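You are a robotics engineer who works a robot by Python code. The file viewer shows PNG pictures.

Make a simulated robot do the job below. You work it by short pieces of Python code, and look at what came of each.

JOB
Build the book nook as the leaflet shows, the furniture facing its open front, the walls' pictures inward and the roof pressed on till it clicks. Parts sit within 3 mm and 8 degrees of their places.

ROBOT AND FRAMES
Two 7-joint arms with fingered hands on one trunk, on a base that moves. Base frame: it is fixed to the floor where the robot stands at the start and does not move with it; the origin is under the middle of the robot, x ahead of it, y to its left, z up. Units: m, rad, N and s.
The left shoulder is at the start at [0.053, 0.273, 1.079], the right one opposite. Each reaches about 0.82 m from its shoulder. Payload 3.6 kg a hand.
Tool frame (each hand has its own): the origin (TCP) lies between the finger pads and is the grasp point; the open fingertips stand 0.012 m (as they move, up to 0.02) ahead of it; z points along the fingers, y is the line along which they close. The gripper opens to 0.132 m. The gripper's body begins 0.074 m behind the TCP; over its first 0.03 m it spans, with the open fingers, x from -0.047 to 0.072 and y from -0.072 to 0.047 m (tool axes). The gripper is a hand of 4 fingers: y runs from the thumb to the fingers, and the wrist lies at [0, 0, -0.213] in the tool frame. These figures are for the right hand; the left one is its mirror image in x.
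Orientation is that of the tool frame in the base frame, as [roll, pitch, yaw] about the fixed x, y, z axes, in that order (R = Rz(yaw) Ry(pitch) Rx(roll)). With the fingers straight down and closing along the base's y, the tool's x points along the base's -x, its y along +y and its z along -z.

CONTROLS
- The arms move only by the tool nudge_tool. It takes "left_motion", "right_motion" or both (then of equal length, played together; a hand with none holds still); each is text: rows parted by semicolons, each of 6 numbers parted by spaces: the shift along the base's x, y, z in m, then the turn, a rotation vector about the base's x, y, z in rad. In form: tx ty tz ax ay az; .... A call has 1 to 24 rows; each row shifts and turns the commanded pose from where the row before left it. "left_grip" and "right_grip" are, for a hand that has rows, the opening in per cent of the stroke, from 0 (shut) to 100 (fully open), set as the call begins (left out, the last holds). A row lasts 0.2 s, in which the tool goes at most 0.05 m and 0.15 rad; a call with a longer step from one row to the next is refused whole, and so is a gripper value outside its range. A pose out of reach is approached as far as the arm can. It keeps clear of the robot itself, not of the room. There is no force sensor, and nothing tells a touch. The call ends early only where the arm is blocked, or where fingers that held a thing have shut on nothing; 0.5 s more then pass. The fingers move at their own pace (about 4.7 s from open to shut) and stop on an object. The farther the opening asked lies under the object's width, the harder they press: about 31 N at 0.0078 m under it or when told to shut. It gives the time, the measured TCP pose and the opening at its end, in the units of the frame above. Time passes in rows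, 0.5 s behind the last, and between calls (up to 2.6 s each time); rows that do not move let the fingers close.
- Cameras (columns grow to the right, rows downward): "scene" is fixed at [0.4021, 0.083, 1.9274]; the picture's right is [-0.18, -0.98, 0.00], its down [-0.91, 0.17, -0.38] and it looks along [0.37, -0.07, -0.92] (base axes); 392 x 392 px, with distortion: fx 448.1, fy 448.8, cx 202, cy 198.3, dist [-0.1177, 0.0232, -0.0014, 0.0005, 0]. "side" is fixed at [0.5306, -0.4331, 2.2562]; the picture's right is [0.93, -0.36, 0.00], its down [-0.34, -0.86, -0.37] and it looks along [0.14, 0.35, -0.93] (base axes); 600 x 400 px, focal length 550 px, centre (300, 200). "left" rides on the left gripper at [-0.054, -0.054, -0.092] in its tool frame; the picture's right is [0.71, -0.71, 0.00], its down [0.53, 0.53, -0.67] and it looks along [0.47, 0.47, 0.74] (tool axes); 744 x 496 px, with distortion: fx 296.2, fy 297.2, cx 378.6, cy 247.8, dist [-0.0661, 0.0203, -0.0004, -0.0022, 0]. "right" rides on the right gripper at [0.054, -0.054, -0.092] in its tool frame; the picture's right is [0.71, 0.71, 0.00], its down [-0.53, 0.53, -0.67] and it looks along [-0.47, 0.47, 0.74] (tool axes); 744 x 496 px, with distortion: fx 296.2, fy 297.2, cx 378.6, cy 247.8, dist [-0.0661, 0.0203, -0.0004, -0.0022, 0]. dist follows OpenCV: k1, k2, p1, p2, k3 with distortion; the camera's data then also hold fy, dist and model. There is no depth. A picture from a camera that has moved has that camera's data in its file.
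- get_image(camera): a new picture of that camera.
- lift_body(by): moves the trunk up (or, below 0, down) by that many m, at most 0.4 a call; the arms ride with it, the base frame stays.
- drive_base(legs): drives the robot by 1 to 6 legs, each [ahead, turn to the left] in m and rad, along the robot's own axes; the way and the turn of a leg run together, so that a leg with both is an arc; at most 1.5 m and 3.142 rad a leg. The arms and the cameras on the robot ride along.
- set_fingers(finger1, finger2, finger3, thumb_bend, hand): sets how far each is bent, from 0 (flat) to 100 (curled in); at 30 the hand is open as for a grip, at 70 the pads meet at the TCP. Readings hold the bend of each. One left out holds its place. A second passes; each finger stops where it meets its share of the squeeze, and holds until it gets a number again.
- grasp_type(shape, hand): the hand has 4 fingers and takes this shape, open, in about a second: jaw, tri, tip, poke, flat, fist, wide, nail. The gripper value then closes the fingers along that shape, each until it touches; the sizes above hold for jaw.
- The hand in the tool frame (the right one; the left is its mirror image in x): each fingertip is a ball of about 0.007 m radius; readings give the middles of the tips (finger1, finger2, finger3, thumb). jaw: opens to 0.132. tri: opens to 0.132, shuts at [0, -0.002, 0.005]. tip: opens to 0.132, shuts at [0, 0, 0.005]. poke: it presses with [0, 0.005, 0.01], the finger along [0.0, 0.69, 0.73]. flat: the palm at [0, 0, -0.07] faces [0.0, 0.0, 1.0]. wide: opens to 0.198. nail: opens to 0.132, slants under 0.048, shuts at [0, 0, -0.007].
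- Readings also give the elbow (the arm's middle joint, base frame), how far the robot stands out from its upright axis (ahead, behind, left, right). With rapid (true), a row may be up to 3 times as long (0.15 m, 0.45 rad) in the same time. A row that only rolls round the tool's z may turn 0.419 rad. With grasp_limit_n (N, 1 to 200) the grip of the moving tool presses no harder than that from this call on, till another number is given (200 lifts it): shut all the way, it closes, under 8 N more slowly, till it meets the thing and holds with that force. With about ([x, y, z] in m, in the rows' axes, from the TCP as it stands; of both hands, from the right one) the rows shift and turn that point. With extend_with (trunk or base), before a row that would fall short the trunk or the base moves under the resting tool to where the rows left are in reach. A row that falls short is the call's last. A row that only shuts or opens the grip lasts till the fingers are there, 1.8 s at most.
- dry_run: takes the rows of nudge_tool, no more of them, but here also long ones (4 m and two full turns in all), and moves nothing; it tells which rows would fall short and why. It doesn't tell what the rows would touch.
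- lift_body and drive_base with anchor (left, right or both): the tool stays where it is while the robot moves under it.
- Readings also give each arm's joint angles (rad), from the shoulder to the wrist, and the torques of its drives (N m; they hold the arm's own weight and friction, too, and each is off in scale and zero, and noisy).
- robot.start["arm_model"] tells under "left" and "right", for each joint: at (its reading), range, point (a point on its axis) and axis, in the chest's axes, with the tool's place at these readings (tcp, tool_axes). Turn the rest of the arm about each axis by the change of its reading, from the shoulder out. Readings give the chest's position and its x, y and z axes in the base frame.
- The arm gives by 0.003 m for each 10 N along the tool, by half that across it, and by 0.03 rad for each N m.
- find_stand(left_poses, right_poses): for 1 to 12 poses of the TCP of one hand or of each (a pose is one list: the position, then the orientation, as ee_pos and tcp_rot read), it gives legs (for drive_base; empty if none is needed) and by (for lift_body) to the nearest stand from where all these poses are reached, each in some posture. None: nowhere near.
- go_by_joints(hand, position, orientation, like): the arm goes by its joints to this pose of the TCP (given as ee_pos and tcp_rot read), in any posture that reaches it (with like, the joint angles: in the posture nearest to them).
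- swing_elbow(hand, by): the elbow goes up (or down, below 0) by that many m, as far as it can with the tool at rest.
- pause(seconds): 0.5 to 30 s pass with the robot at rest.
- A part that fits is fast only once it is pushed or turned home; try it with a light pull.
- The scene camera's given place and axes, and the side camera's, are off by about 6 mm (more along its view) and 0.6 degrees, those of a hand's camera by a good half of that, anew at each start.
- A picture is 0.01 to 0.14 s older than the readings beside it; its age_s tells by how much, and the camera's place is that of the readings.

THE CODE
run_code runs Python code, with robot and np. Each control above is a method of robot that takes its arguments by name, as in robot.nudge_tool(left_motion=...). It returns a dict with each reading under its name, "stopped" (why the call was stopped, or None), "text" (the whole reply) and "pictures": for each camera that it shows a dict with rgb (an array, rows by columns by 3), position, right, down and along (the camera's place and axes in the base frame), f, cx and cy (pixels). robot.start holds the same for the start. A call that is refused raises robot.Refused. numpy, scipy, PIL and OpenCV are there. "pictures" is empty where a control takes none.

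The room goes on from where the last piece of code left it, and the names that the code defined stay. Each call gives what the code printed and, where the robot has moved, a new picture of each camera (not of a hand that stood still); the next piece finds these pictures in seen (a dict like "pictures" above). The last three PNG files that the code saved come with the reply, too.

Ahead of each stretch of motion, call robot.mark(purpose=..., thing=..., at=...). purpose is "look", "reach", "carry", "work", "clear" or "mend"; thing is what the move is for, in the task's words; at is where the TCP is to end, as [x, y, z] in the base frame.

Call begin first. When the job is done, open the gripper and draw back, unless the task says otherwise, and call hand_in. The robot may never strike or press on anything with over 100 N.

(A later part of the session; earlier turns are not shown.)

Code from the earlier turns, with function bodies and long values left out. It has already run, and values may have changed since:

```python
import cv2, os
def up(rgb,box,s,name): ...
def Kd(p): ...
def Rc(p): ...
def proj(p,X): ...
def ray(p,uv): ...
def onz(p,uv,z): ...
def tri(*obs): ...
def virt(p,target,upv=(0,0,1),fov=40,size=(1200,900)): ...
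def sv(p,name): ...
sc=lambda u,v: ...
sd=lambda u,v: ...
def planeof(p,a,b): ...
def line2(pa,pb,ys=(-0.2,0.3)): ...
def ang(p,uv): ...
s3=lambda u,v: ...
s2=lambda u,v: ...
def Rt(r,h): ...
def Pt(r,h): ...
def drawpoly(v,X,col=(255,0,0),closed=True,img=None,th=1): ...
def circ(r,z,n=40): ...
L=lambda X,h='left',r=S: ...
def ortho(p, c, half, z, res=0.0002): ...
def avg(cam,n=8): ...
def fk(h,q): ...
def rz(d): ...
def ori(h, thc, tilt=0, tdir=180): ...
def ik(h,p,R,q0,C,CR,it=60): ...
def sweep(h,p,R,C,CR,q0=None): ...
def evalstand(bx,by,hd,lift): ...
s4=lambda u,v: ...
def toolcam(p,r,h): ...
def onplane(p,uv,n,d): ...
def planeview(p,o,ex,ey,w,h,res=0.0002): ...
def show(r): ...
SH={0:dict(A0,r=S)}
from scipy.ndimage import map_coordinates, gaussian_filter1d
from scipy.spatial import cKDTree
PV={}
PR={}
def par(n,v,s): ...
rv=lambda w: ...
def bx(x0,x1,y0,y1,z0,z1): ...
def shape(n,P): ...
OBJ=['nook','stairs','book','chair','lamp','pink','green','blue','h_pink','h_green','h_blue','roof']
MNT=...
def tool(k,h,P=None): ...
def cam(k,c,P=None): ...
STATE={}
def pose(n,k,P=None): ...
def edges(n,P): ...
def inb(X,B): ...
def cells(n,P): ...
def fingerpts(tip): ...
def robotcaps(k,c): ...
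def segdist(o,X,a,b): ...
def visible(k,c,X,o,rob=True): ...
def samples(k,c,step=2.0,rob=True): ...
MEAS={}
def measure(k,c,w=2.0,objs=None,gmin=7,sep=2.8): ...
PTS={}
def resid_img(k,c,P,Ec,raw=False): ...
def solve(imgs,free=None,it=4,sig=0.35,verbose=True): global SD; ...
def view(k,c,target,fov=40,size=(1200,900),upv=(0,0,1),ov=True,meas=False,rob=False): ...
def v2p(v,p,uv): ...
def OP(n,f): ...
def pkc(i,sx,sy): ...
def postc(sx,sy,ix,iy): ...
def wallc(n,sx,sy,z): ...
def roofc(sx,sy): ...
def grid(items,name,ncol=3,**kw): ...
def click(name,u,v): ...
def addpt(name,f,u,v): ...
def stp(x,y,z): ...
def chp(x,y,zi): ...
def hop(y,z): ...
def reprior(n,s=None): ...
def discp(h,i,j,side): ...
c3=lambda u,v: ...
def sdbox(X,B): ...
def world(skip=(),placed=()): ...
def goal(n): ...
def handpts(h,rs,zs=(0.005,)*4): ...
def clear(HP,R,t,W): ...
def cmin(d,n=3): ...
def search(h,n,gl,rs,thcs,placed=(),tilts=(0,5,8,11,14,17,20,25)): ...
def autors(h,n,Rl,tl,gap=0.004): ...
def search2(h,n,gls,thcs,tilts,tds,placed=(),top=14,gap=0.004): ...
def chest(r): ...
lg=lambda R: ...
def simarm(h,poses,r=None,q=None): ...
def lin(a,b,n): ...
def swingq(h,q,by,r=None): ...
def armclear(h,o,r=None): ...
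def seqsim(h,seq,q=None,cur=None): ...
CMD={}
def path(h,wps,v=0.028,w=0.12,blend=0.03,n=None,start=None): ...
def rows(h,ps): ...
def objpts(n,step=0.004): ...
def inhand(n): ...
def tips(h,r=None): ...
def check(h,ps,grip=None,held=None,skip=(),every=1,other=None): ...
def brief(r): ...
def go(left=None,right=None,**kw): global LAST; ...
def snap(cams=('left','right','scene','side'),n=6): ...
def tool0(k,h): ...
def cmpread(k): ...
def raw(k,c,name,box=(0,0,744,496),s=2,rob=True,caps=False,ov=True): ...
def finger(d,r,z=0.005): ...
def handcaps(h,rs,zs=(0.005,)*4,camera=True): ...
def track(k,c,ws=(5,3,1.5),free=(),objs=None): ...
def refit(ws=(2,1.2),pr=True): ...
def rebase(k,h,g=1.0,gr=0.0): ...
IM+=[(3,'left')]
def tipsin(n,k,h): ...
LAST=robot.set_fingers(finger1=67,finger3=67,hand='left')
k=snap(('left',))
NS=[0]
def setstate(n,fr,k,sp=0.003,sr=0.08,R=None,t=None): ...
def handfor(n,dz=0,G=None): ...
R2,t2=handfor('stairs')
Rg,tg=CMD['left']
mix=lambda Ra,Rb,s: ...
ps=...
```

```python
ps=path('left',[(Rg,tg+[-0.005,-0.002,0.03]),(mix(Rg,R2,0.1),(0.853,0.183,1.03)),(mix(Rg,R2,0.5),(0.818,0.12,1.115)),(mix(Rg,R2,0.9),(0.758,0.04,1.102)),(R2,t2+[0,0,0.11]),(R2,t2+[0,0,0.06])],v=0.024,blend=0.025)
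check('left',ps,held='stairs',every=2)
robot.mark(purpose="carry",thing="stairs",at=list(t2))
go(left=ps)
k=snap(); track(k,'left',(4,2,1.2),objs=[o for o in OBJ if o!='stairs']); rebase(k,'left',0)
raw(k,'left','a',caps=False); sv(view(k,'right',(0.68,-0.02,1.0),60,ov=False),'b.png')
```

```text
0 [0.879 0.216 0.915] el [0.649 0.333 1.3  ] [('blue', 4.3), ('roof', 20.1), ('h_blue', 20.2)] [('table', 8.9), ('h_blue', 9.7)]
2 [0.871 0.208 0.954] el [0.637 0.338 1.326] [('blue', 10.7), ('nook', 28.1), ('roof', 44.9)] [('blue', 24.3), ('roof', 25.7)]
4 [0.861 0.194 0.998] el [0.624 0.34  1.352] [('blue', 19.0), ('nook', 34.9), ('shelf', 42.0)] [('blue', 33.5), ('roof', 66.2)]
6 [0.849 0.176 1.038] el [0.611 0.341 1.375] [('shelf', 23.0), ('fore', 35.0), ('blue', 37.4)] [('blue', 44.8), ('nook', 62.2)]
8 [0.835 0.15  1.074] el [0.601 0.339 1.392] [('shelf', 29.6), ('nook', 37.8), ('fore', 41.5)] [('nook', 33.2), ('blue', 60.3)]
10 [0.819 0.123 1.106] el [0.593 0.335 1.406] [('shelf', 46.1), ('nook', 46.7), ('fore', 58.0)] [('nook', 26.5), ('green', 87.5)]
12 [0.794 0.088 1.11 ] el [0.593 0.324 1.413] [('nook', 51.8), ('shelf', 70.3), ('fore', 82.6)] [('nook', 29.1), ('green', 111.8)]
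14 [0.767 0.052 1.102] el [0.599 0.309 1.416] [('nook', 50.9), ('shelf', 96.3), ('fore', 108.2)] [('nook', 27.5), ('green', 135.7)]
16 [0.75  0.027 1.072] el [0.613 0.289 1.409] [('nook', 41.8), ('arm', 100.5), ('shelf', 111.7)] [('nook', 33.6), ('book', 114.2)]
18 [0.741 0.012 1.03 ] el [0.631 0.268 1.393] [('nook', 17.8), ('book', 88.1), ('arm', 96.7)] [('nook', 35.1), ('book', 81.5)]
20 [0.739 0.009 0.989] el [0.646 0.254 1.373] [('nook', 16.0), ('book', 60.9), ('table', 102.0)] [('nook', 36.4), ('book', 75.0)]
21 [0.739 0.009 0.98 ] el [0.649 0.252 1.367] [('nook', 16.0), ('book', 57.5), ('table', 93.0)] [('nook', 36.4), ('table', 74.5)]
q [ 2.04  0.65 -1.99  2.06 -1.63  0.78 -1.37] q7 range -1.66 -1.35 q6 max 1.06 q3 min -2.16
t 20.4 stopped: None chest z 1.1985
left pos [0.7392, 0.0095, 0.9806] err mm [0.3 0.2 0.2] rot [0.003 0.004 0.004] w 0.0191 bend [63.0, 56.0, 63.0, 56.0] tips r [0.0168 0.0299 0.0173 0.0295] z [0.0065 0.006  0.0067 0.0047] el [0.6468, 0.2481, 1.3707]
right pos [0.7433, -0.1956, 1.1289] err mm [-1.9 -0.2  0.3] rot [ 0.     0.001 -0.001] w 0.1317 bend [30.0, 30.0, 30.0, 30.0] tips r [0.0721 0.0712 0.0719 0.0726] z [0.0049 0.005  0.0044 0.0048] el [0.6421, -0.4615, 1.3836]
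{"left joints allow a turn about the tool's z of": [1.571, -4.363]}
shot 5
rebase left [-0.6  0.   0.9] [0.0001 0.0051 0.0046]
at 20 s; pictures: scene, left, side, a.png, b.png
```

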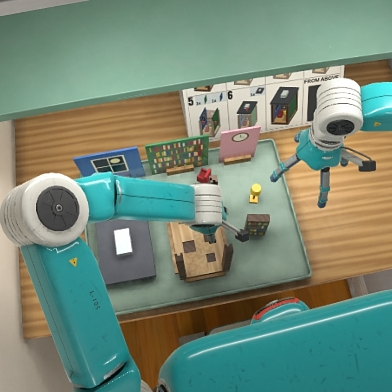

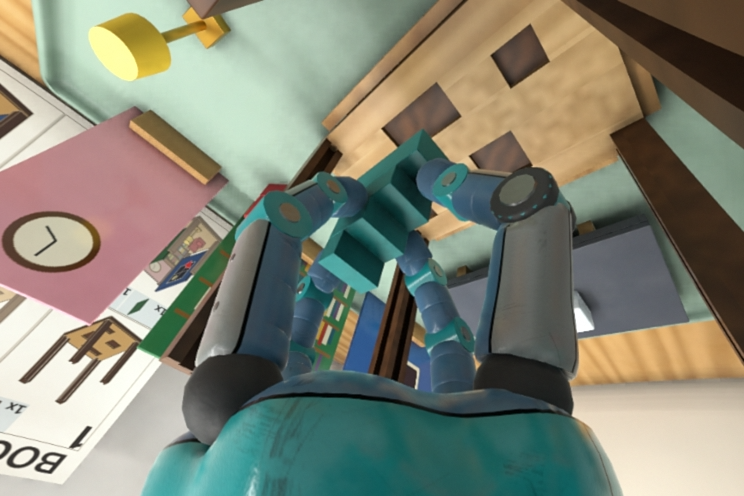

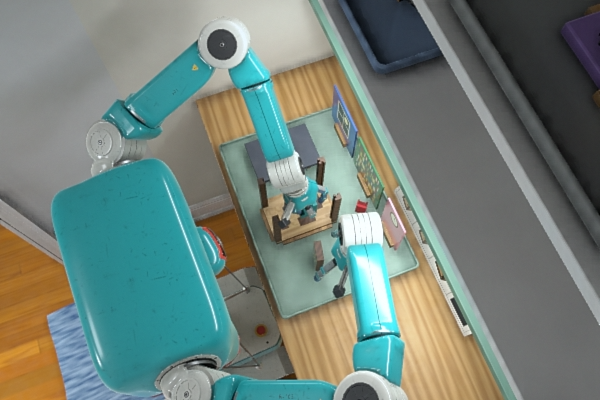

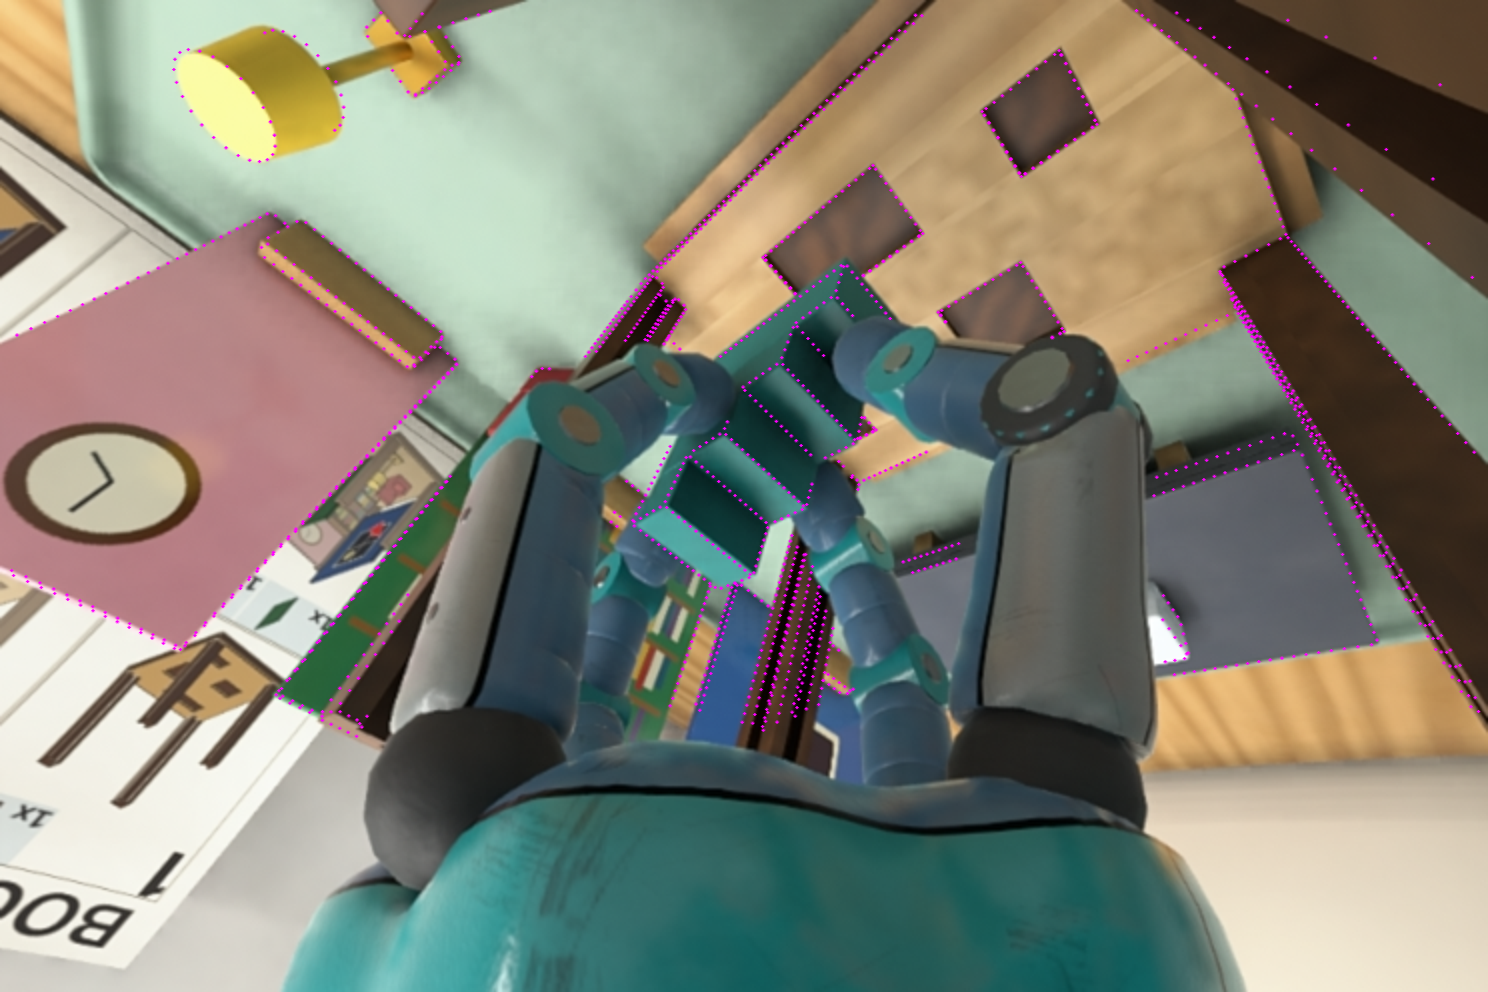

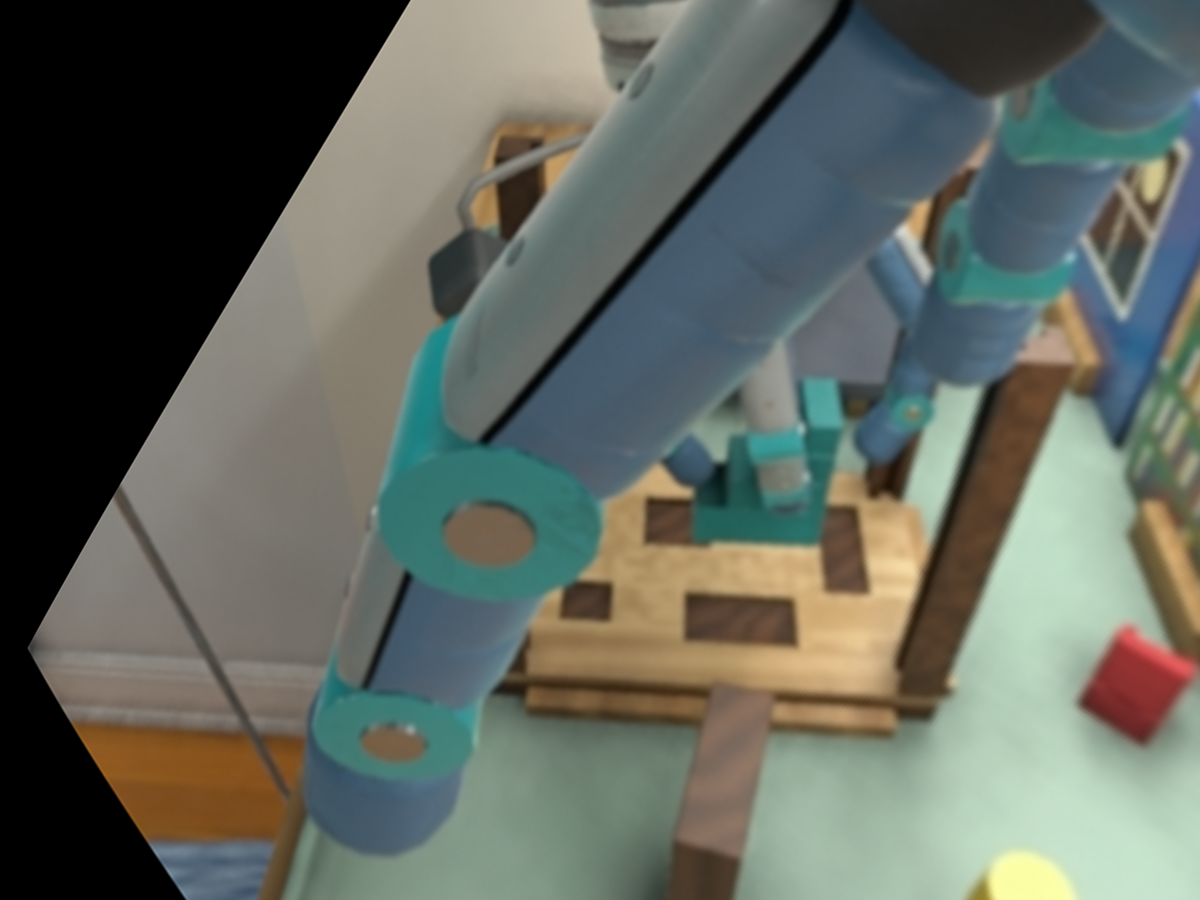

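```python
GAM={'left':1.0,'right':1.0,'scene':1.0,'side':1.0}
def measure(k,c,w=2.0,objs=None,gmin=5,sep=2.8):
    s=samples(k,c); img=SH[k][c]['rgb'].astype(float); 
    Rn,tn=pose('nook',k); zl=(s[:,3:6]-tn)[:,2]; s=s[~((s[:,0]==0)&(zl<-1e-5))]
    u=s[:,6:8]; tg=s[:,8:10]; nr=np.c_[-tg[:,1],tg[:,0]]
    keep=np.ones(len(s),bool)
    pr=cKDTree(u).query_pairs(sep,output_type='ndarray')
    for i,j in((pr[:,0],pr[:,1]),(pr[:,1],pr[:,0])):
        bad=(abs(((u[j]-u[i])*nr[i]).sum(1))>0.6)&(abs(((u[j]-u[i])*tg[i]).sum(1))<1.3); keep[i[bad]]=False
    if objs is not None: keep&=np.isin(s[:,0],[OBJ.index(n) for n in objs])
    s=s[keep];u=u[keep];tg=tg[keep];nr=nr[keep]
    if len(s)==0: MEAS.pop((k,c),None); return 0
    d=np.arange(-w-1.5,w+1.51,0.25); Q=u[:,None,None]+d[None,:,None,None]*nr[:,None,None]+np.array([-1,0,1])[None,None,:,None]*tg[:,None,None]
    pf=np.stack([map_coordinates(img[...,ch],[Q[...,1],Q[...,0]],order=3,mode='nearest').mean(2) for ch in range(3)],-1)
    gm=GAM[c]
    if gm!=1: m=pf.clip(1).mean(1,keepdims=True); pf=(pf.clip(1)/m)**gm*m/gm
    g=np.linalg.norm(gaussian_filter1d(pf,1.6,axis=1,order=1,mode='nearest'),axis=2)*4
    pk=(g[:,1:-1]>g[:,:-2])&(g[:,1:-1]>=g[:,2:])&(abs(d[1:-1])<=w)
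    scv=g[:,1:-1]*pk*np.exp(-0.5*(d[1:-1]/(0.8*w))**2); j=scv.argmax(1)+1; i=np.arange(len(s))
    ok=(scv.max(1)>0)&(g[i,j]>gmin)
    off=d[j]+0.25*0.5*(g[i,j-1]-g[i,j+1])/np.minimum(g[i,j-1]-2*g[i,j]+g[i,j+1],-1e-9)
    wt=np.clip(g[i,j]/20,0.3,1)
    key=s[:,0]*1000+s[:,1]; _,inv,cn=np.unique(key[ok],return_inverse=True,return_counts=True)
    lum=pf.sum(2); sgn=(lum[i,np.minimum(j+6,len(d)-1)]-lum[i,np.maximum(j-6,0)])/(lum[i,np.minimum(j+6,len(d)-1)]+lum[i,np.maximum(j-6,0)]+1)
    MEAS[k,c]=dict(o=s[ok,0].astype(int),e=s[ok,1].astype(int),t=s[ok,2],u=(u+off[:,None]*nr)[ok],n=nr[ok],w=wt[ok]/np.sqrt(np.maximum(cn[inv]/5,1)),s=sgn[ok])
    return ok.sum()
for c in GAM: par('b_'+c,0,0.5)
def resid_img(k,c,P,Ec,raw=False):
    p=cam(k,c,P); out=[]; ws=[]
    if (k,c) in MEAS and len(MEAS[k,c]['o']):
        m=MEAS[k,c]; X=np.zeros((len(m['o']),3))
        for oi in np.unique(m['o']):
            n=OBJ[oi]; i=m['o']==oi
            if n not in Ec: Ec[n]=edges(n,P)
            E=Ec[n][m['e'][i]]; R,t=pose(n,k,P); X[i]=(E[:,0]+m['t'][i,None]*(E[:,1]-E[:,0]))@R.T+t
        out.append(((proj(p,X)-m['u'])*m['n']).sum(1)-P['b_'+c][0]*m['s']); ws.append(m['w'])
    for f,uv in PTS.get((k,c),[]): out.append((proj(p,f(P,k))[0]-uv)*0.3); ws.append(np.ones(2)*2)
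    if not out: return np.zeros(0),np.zeros(0)
    return np.concatenate(out),np.concatenate(ws)
PV['nookd'][3]=0.003; reprior('nookd',[.003,.003,.003,.00001,.004,.001,.001,.001,.001]); PV['lampd'][1]=0.005; reprior('lampd')
track(5,'right',(2,1.2)); IM+=[(5,'left'),(5,'right')]
refit((2.5,1.5,1.2))
Rn,tn=goal('stairs')
grid([(5,'left',tn,0.035),(5,'right',tn,0.035),(5,'right',pose('stairs',5)[1]+[0,0,0.02],0.04),(5,'left',pose('lamp',5)[1]+[0,0,0.03],0.04),(5,'left',goal('lamp')[1],0.02),(5,'left',pose('stairs',5)[1]+[0,0,0.025],0.04)],'a',size=(600,600))
grid([(5,'left',tn,0.035),(5,'right',tn,0.035),(5,'right',pose('stairs',5)[1]+[0,0,0.02],0.04),(5,'left',pose('lamp',5)[1]+[0,0,0.03],0.04),(5,'left',goal('lamp')[1],0.02),(5,'left',pose('stairs',5)[1]+[0,0,0.025],0.04)],'b',size=(600,600),ov=True)
```

```text
{(0, 'scene'): (665, 0.13), (0, 'side'): (419, 0.11), (0, 'right'): (537, 0.09), (1, 'left'): (1008, 0.11), (1, 'right'): (942, 0.09), (2, 'left'): (1012, 0.22), (2, 'right'): (943, 0.09), (3, 'left'): (678, 0.21), (5, 'left'): (1899, 0.11), (5, 'right'): (932, 0.09)}
zm [0.8686] sd 0.0011
nook [0.7225 0.0354 0.0008] sd 0.0005
nookd [0.0861 0.059  0.0157 0.003  0.16   0.016  0.0059 0.0045 0.008 ] sd 0.0002
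pk [ 0.0561  0.0139  0.0095  0.0255  0.0121 -0.027   0.0225  0.0125 -0.0139  0.024   0.0145  0.0145 -0.05   -0.022   0.0105  0.0105] sd 0.0001
stairs [0.8785 0.2136 0.7657] sd 0.002
stairsd [0.0211 0.0121 0.056 ] sd 0.0002
book [ 0.7206 -0.1044 -0.2178] sd 0.0025
bookd [0.009  0.0248 0.0999] sd 0.0002
chair [ 0.8841 -0.0101  4.0447] sd 0.0119
chaird [0.0138 0.0138 0.0447 0.016  0.022  0.0062 0.004 ] sd 0.003
lamp [ 0.8034 -0.1219 -0.2747] sd 0.0068
lampd [0.0099 0.0077 0.0514 0.0738 0.0112] sd 0.0001
pink [ 0.9227 -0.1044 -0.0015 -0.0309] sd 0.0026
green [ 0.9226  0.0454 -0.0032 -0.0272] sd 0.0015
blue [ 0.9227  0.2105 -0.001  -0.0289] sd 0.0011
walld [0.0025 0.0466 0.0737 0.1586] sd 0.0002
holdd [0.9222 0.003  0.0117 0.0348 0.0214] sd 0.0005
roof [0.7426 0.2104 0.0004] sd 0.0008
roofd [0.0906 0.0635 0.0267 0.011  0.0298 0.0175 0.0186] sd 0.0002
m_left [-0.0002  0.0013 -0.0023 -0.0063  0.     -0.0037] sd 0.0009
m_right [-0.0012  0.002   0.0044  0.0022  0.004  -0.0013] sd 0.0009
m_scene [ 0.0027 -0.0011  0.0125 -0.0017 -0.0033  0.0068] sd 0.0015
m_side [ 0.0009  0.0009 -0.0002 -0.0055  0.0075 -0.0068] sd 0.0024
disc [ 0.0693 -0.0126  0.0066  0.0591 -0.0395  0.007 ] sd 0.0011
s1_stairs_ [ 0.0035 -0.0127  0.0363  0.0088 -0.0202  0.0085] sd 0.0034
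b_left [0.303] sd 0.0461
b_right [0.7773] sd 0.043
b_scene [0.0445] sd 0.0722
b_side [0.3295] sd 0.0923
e0right [-0.0001 -0.0003 -0.0007 -0.0028  0.0006  0.0011] sd 0.0009
e1left [-0.0007 -0.0005  0.0011 -0.0005 -0.001  -0.0016] sd 0.0009
e1right [-0.0004  0.0004 -0.0002  0.     -0.0004  0.0003] sd 0.0008
e2left [ 0.      0.0008  0.0002 -0.0003 -0.      0.0001] sd 0.001
e2right [ 0.0008  0.0002 -0.0005 -0.0002  0.0003 -0.0001] sd 0.0008
e3left [ 0.0001 -0.0006  0.0003  0.001   0.0012  0.0007] sd 0.001
e5left [-0.0007 -0.0002  0.0003 -0.0012 -0.0008  0.0005] sd 0.0008
e5right [ 0.001   0.0003 -0.0005 -0.0003  0.0007 -0.    ] sd 0.0008
at 20 s; pictures: a.png, b.png
```

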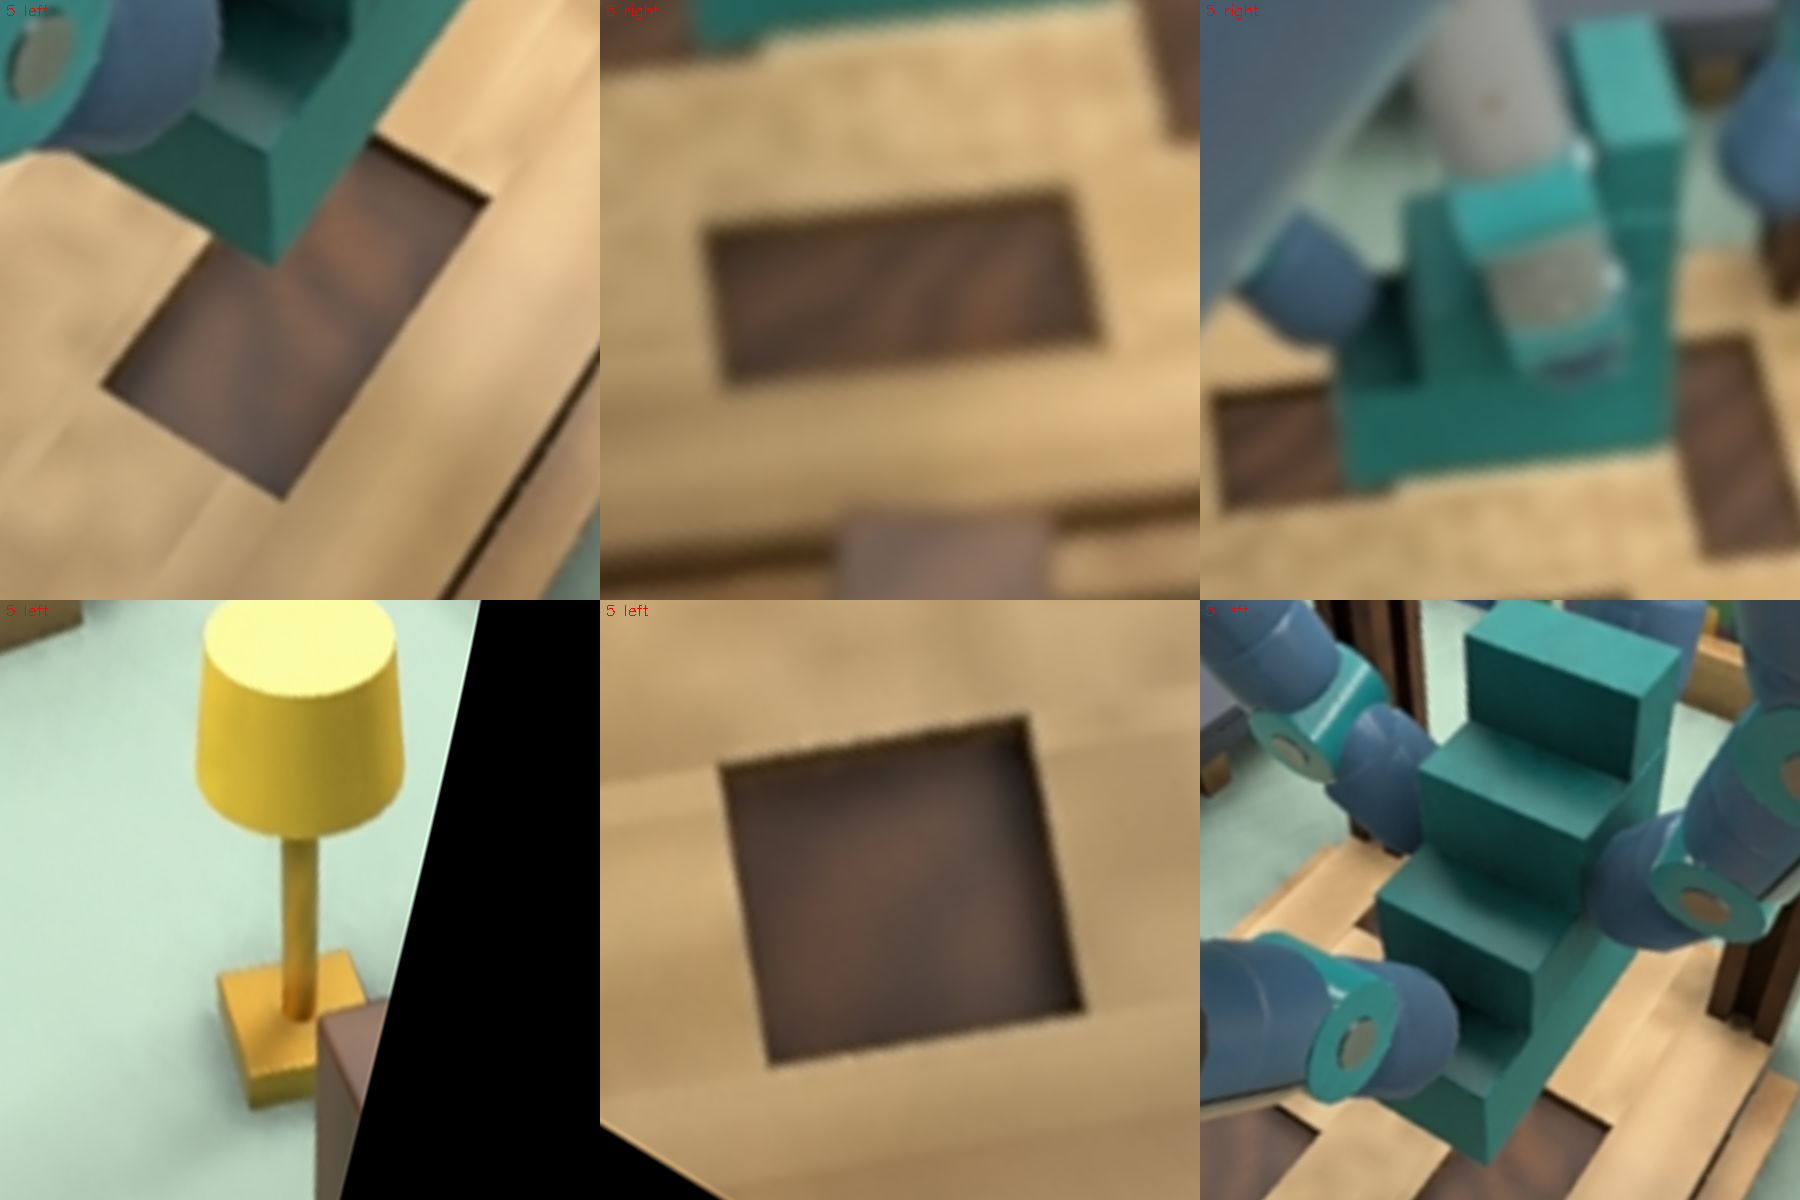

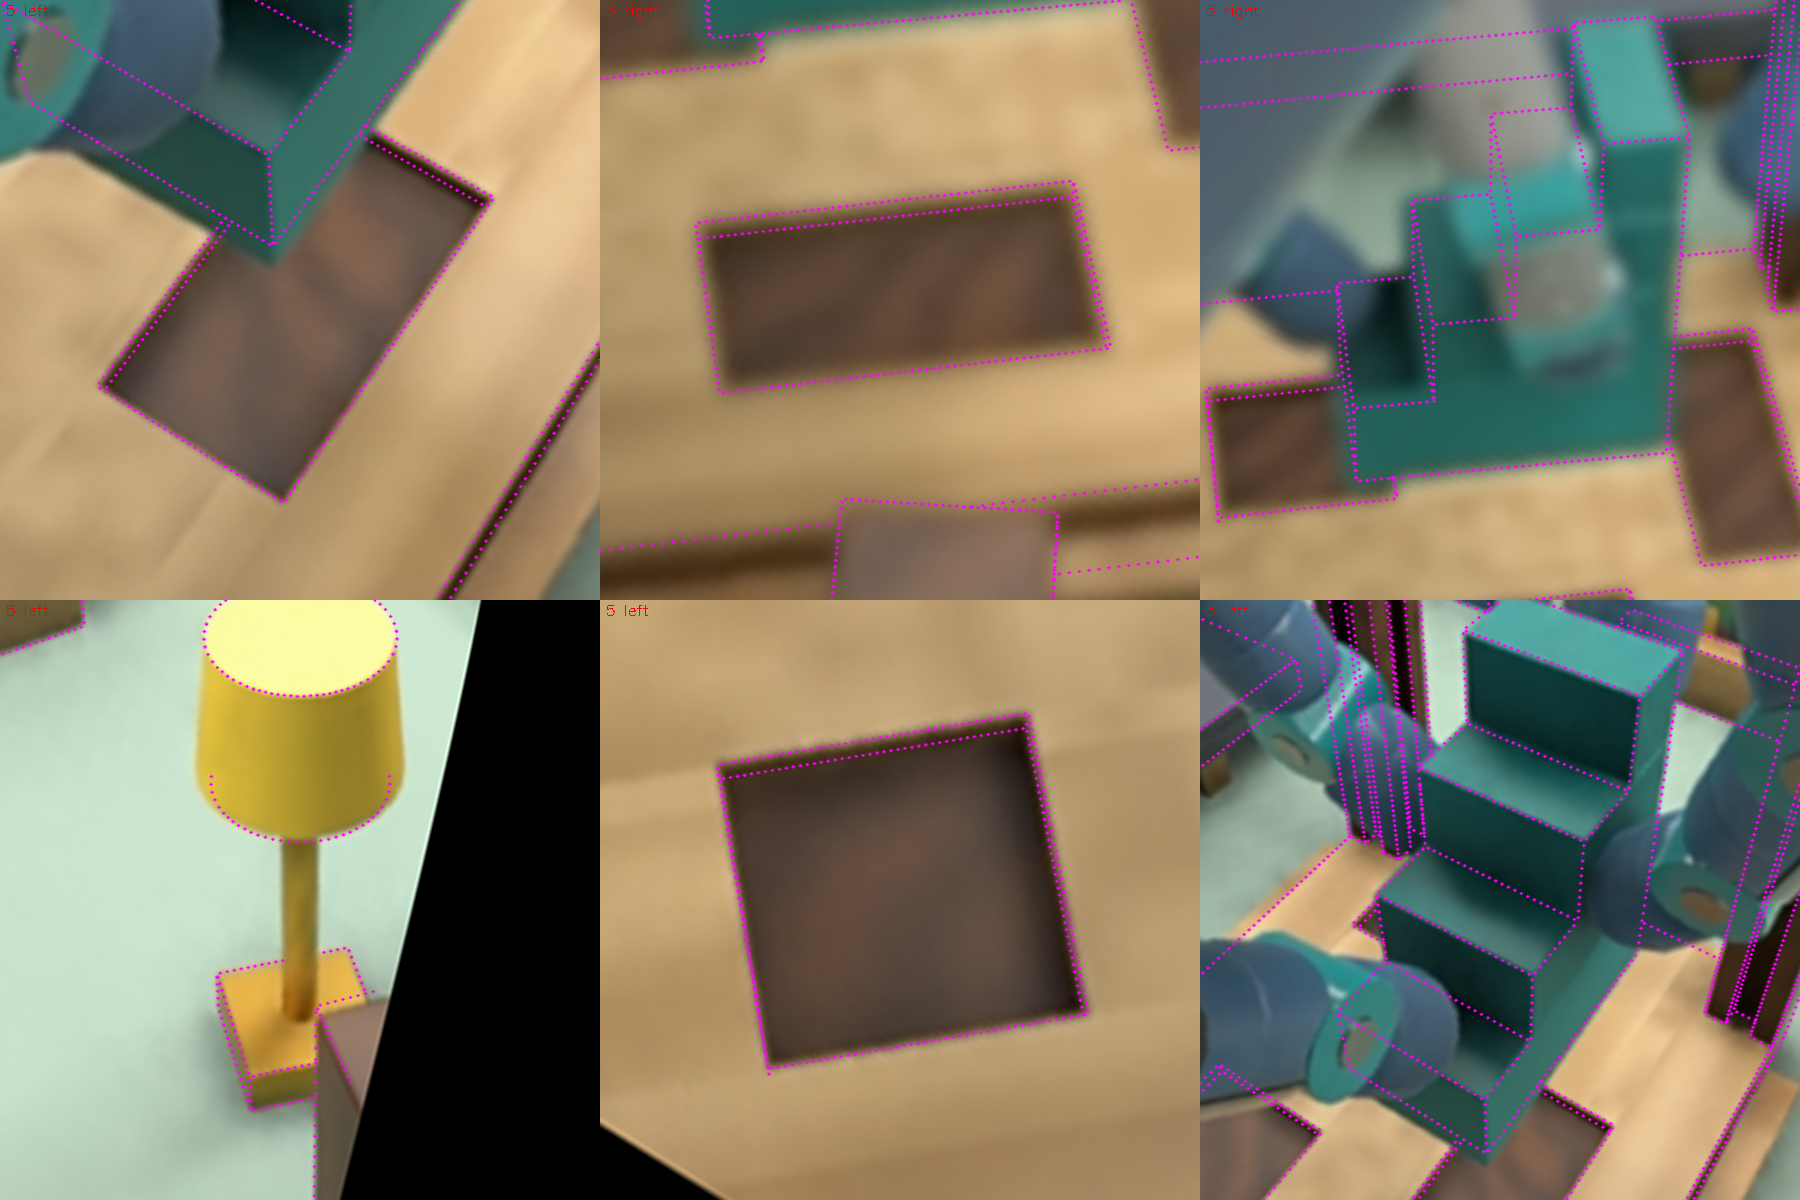

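```python
_shape0=shape
def shape(n,P):
    if n=='stairs':
        a,b,h,h0=P['stairsd']; z=[0]+[h0+(i+1)*h/4 for i in range(4)]
        return [bx(-a+i*a/2,a,-b,b,z[i],z[i+1]) for i in range(4)],[],[]
    if n=='lamp':
        a,hb,h0,h1,r=P['lampd']; extra=[]
        for z,rr in((h0,P['shaded'][0]),(h1,r)):
            c=circ(rr,z,25); extra+=[[c[i],c[i+1]] for i in range(24)]
        return [bx(-a,a,-a,a,0,hb)],[],extra
    return _shape0(n,P)
par('stairsd',[0.022,0.012,0.055,0.003],[.0003,.0003,.002,.002]); par('shaded',0.013,0.001); PV['lampd'][2]=0.054; reprior('lampd')
R_,t_=inhand('stairs'); PV['s1_stairs_'][:3]-=R_[:,2]*0.002+R_[:,0]*0.0006
refit((2.5,2,1.5,1.2))
grid([(5,'left',tn,0.035),(3,'left',pose('stairs',3)[1]+[0,0,0.025],0.04),(5,'right',pose('stairs',5)[1]+[0,0,0.02],0.04),(5,'left',pose('lamp',5)[1]+[0,0,0.04],0.04),(2,'left',pose('stairs',3)[1]+[0,0,0.025],0.04),(5,'left',pose('stairs',5)[1]+[0,0,0.025],0.04)],'b',size=(600,600),ov=True,rob=True)
def err(n,k):
    R,t=pose(n,k); Rn,tn=goal(n); print(n,'off goal mm',((t-tn)*1000).round(2),'rot deg',np.degrees(lg(R@Rn.T)).round(2))
err('stairs',5)
```

```text
{(0, 'scene'): (661, 0.12), (0, 'side'): (410, 0.1), (0, 'right'): (536, 0.08), (1, 'left'): (1015, 0.11), (1, 'right'): (944, 0.09), (2, 'left'): (1017, 0.19), (2, 'right'): (937, 0.09), (3, 'left'): (748, 0.18), (5, 'left'): (2076, 0.11), (5, 'right'): (912, 0.09)}
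zm [0.8682] sd 0.0011
nook [0.7225 0.0355 0.0008] sd 0.0005
nookd [0.0861 0.0591 0.016  0.003  0.1601 0.0161 0.0059 0.0046 0.0081] sd 0.0002
pk [ 0.0561  0.0139  0.0096  0.0255  0.012  -0.0271  0.0226  0.0126 -0.014   0.024   0.0145  0.0146 -0.05   -0.022   0.0105  0.0105] sd 0.0001
stairs [0.8781 0.2129 0.7784] sd 0.0016
stairsd [0.0219 0.0119 0.0519 0.0047] sd 0.0002
book [ 0.7204 -0.1043 -0.206 ] sd 0.0026
bookd [0.009  0.0248 0.1001] sd 0.0002
chair [ 0.8843 -0.01    4.0422] sd 0.012
chaird [0.0138 0.0138 0.0449 0.0162 0.022  0.0062 0.004 ] sd 0.003
lamp [ 0.8034 -0.1218 -0.2759] sd 0.0071
lampd [0.0098 0.0078 0.054  0.074  0.0112] sd 0.0001
pink [ 0.9229 -0.1044 -0.0019 -0.0318] sd 0.0026
green [ 0.9227  0.0455 -0.003  -0.0275] sd 0.0015
blue [ 0.9229  0.2107 -0.0006 -0.0294] sd 0.0011
walld [0.0024 0.0466 0.0737 0.1589] sd 0.0002
holdd [0.9224 0.003  0.0116 0.0349 0.0216] sd 0.0005
roof [0.7426 0.2105 0.002 ] sd 0.0008
roofd [0.0906 0.0636 0.0272 0.011  0.0297 0.0175 0.0186] sd 0.0002
m_left [-0.0002  0.0013 -0.0023 -0.0056  0.0003 -0.0036] sd 0.0009
m_right [-0.0012  0.002   0.0043  0.0021  0.0041 -0.001 ] sd 0.0009
m_scene [ 0.0028 -0.0006  0.0125 -0.0012 -0.0034  0.0071] sd 0.0015
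m_side [ 0.0012  0.0009 -0.0009 -0.0055  0.0073 -0.0071] sd 0.0024
disc [ 0.0693 -0.0126  0.0066  0.0591 -0.0395  0.007 ] sd 0.0011
s1_stairs_ [ 0.0028 -0.0138  0.0365  0.0048 -0.0118 -0.017 ] sd 0.0025
b_left [0.3647] sd 0.0432
b_right [0.8571] sd 0.0423
b_scene [0.0871] sd 0.0714
b_side [0.334] sd 0.0921
shaded [0.013] sd 0.0
e0right [-0.0002 -0.0003 -0.0008 -0.0024  0.0008  0.0011] sd 0.0009
e1left [-0.0006 -0.0003  0.0012 -0.     -0.0005 -0.0016] sd 0.0009
e1right [-0.0005  0.0003 -0.0002 -0.0001 -0.0005  0.0001] sd 0.0008
e2left [0.0002 0.0008 0.0002 0.0004 0.0009 0.0005] sd 0.001
e2right [ 0.0008  0.0001 -0.0005 -0.0003  0.0002 -0.0002] sd 0.0008
e3left [-0.0001 -0.0006  0.0006 -0.0011  0.0003 -0.0001] sd 0.001
e5left [-0.0007 -0.0001  0.0003 -0.0009 -0.001   0.0006] sd 0.0008
e5right [ 0.0009  0.0002 -0.0006 -0.0002  0.0005  0.    ] sd 0.0008
stairs off goal mm [-0.74 -0.03 60.79] rot deg [-0.8   0.55  0.88]
at 20 s; pictures: b.png
```

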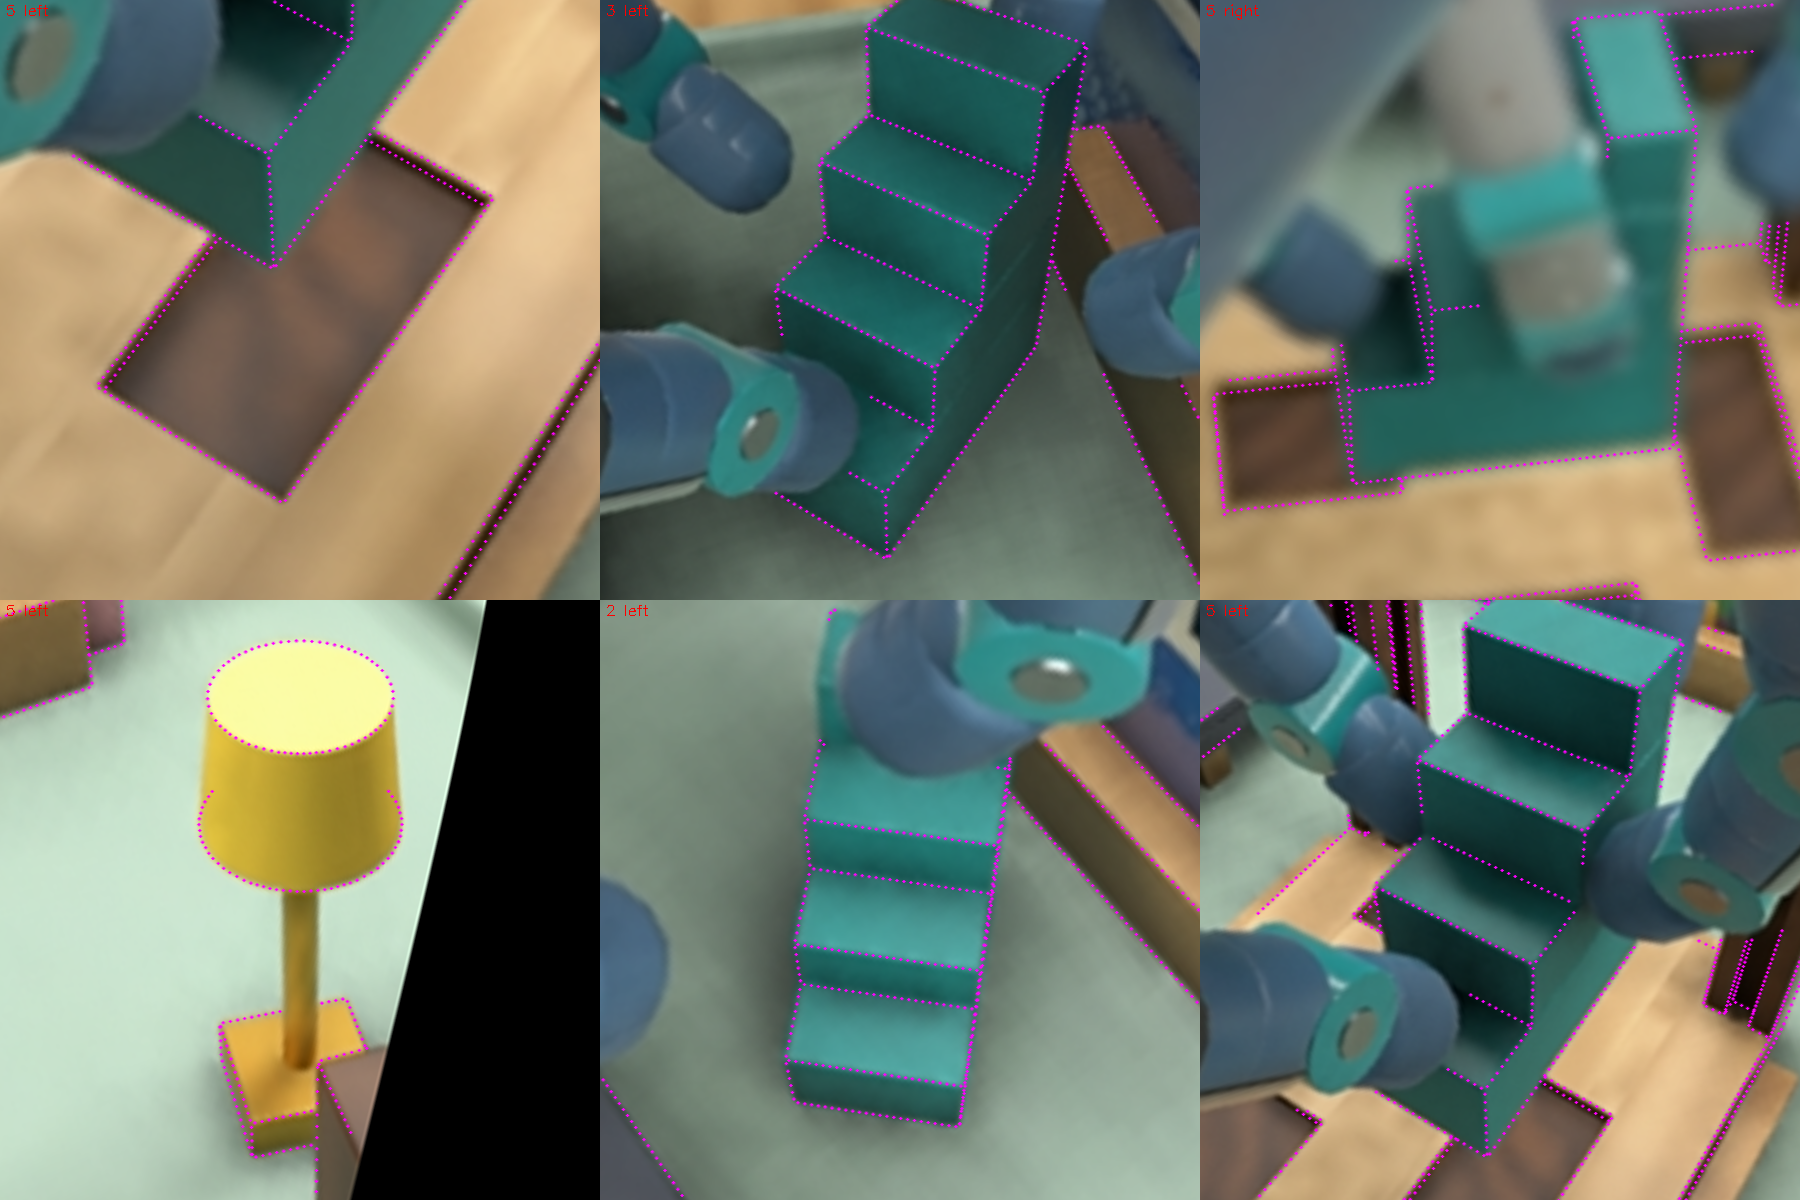

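```python
PV['nookd'][3]=0.004; reprior('nookd')
def drawhand(v,k,h):
    R,t=tool(k,h)
    for a,b,q in handcaps(h,*tips(h,SH[k]['r']))[-2:]:
        for X in (a,b):
            X=t+R@X; u=proj(v,X)[0]; cv2.circle(v['rgb'],(int(u[0]),int(u[1])),int(q*v['f']/np.linalg.norm(X-v['position'])),(255,255,0),1,cv2.LINE_AA)
R,t=tool(5,'left'); cc=t+R@[-0.06,-0.06,-0.101]; ims=[]
for c,f in (('right',28),('scene',8),('side',5.5)):
    v=view(5,c,cc,f,(600,600),ov=True); drawhand(v,5,'left'); ims.append(v['rgb'])
sv(np.hstack(ims),'a.png')
rebase(5,'left',1,1)
R2,t2=handfor('stairs')
ps=path('left',[(R2,t2+[0,0,0.04]),(R2,t2+[0,0,0.0065])],v=0.011,blend=0.008)
check('left',ps,held='stairs')
```

```text
rebase left [-0.3  0.1  0.5] [0.0016 0.0036 0.0036]
0 [0.739 0.009 0.977] el [0.649 0.248 1.367] [('nook', 14.3), ('book', 55.8), ('table', 89.9)] [('nook', 36.4), ('table', 69.4)]
1 [0.739 0.009 0.969] el [0.652 0.245 1.363] [('nook', 8.8), ('book', 52.7), ('table', 81.8)] [('nook', 36.3), ('table', 61.6)]
2 [0.739 0.009 0.958] el [0.656 0.241 1.357] [('nook', 5.0), ('book', 48.6), ('table', 71.3)] [('nook', 35.3), ('table', 51.3)]
3 [0.739 0.009 0.948] el [0.659 0.238 1.35 ] [('nook', 4.9), ('book', 44.8), ('table', 60.9)] [('nook', 24.9), ('table', 40.9)]
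4 [0.739 0.009 0.938] el [0.663 0.235 1.342] [('nook', 4.9), ('book', 43.0), ('table', 50.5)] [('nook', 14.5), ('table', 30.5)]
5 [0.739 0.009 0.93 ] el [0.665 0.233 1.337] [('nook', 4.9), ('table', 42.5), ('book', 42.8)] [('nook', 6.5), ('table', 22.5)]
6 [0.739 0.009 0.926] el [0.666 0.233 1.334] [('nook', 4.9), ('table', 38.5), ('book', 42.8)] [('nook', 2.5), ('table', 18.5)]
q [ 1.95  0.55 -2.06  2.02 -1.8   0.74 -1.26] q7 range -1.37 -1.26 q6 max 0.77 q3 min -2.06
at 20 s; pictures: a.png
```

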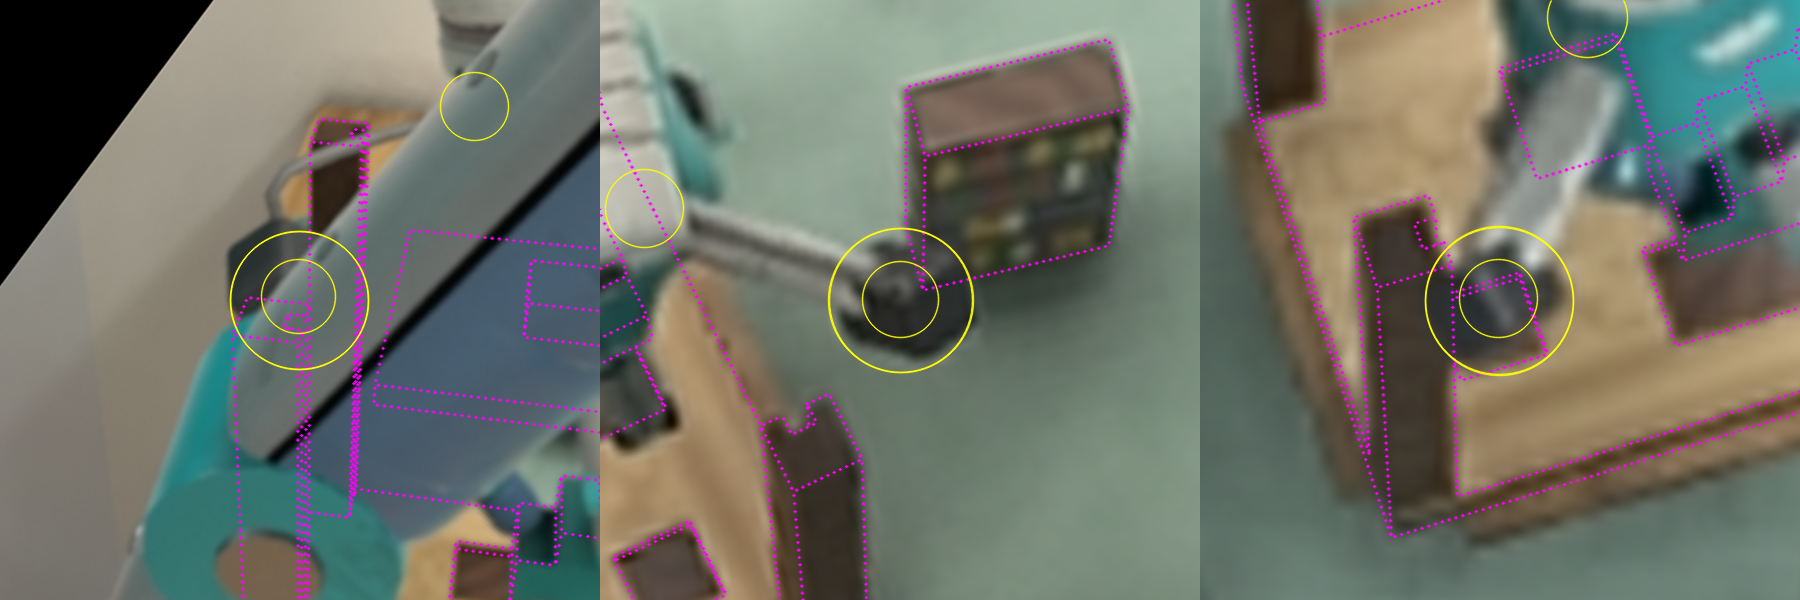

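```python
_hc=handcaps
def handcaps(h,rs,zs=(0.005,)*4,camera=True):
    C=_hc(h,rs,zs,False)
    if camera:
        d=MNT[h][0]*[1,1,0]; d=d/np.linalg.norm(d)
        C+=[(d*0.03+[0,0,-0.128],d*0.078+[0,0,-0.128],0.007),(d*0.078+[0,0,-0.128],d*0.087+[0,0,-0.11],0.007),(d*0.085+[0,0,-0.102],d*0.0851+[0,0,-0.102],0.015)]
    return C
def look(n,cams=('left','right'),h=None,ws=(2.5,1.5,1.0),sp=0.0006,sr=0.02,extra=('scene','side')):
    k=snap(tuple(cams)+tuple(extra)); fr=STATE[n][0] if h is None else h
    for c in cams: track(k,c,(4,2,1.2),objs=[o for o in OBJ if o!=n])
    nm=setstate(n,fr,k,sp,sr)
    for w in ws:
        for c in cams: measure(k,c,w,sep=2.4)
        solve([(k,c) for c in cams],free=[nm],it=2,verbose=(w==ws[-1]))
    print('moved in',fr,((PV[nm][:3]-PR[nm][0][:3])*1000).round(2),np.degrees(PV[nm][3:]).round(2),'sd',(SD[nm]*1000).round(2)); err(n,k); return k
go(left=ps)
k=look('stairs'); rebase(k,'left',0)
grid([(k,'left',tn,0.035),(k,'right',tn,0.035)],'a',ncol=2,size=(800,800),ov=True,rob=True)
```

```text
t 22.2 stopped: None chest z 1.1988
left pos [0.7389, 0.0078, 0.9263] err mm [-0.1 -1.   0.7] rot [-0.002 -0.    -0.001] w 0.0191 bend [63.0, 56.0, 63.0, 56.0] tips r [0.0168 0.0299 0.0173 0.0295] z [0.0065 0.006  0.0067 0.0047] el [0.6651, 0.2317, 1.3378]
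right pos [0.7434, -0.1955, 1.1288] err mm [-1.8 -0.1  0.2] rot [ 0.     0.001 -0.001] w 0.1317 bend [30.0, 30.0, 30.0, 30.0] tips r [0.0721 0.0712 0.0719 0.0726] z [0.0049 0.005  0.0044 0.0048] el [0.6421, -0.4615, 1.3836]
{"left joints allow a turn about the tool's z of": [1.92, -4.887]}
shot 6
{(6, 'left'): (2029, 0.14), (6, 'right'): (838, 0.1)}
moved in left [-0.04 -0.12  0.01] [ 0.23 -0.1  -0.02] sd [0.07 0.08 0.08 2.38 1.99 1.91]
stairs off goal mm [-0.6   0.04  6.75] rot deg [-0.24  0.18 -0.19]
rebase left [-0.5  0.2  0.3] [-0.0025 -0.0008 -0.0029]
at 22 s; pictures: scene, left, side, a.png
```

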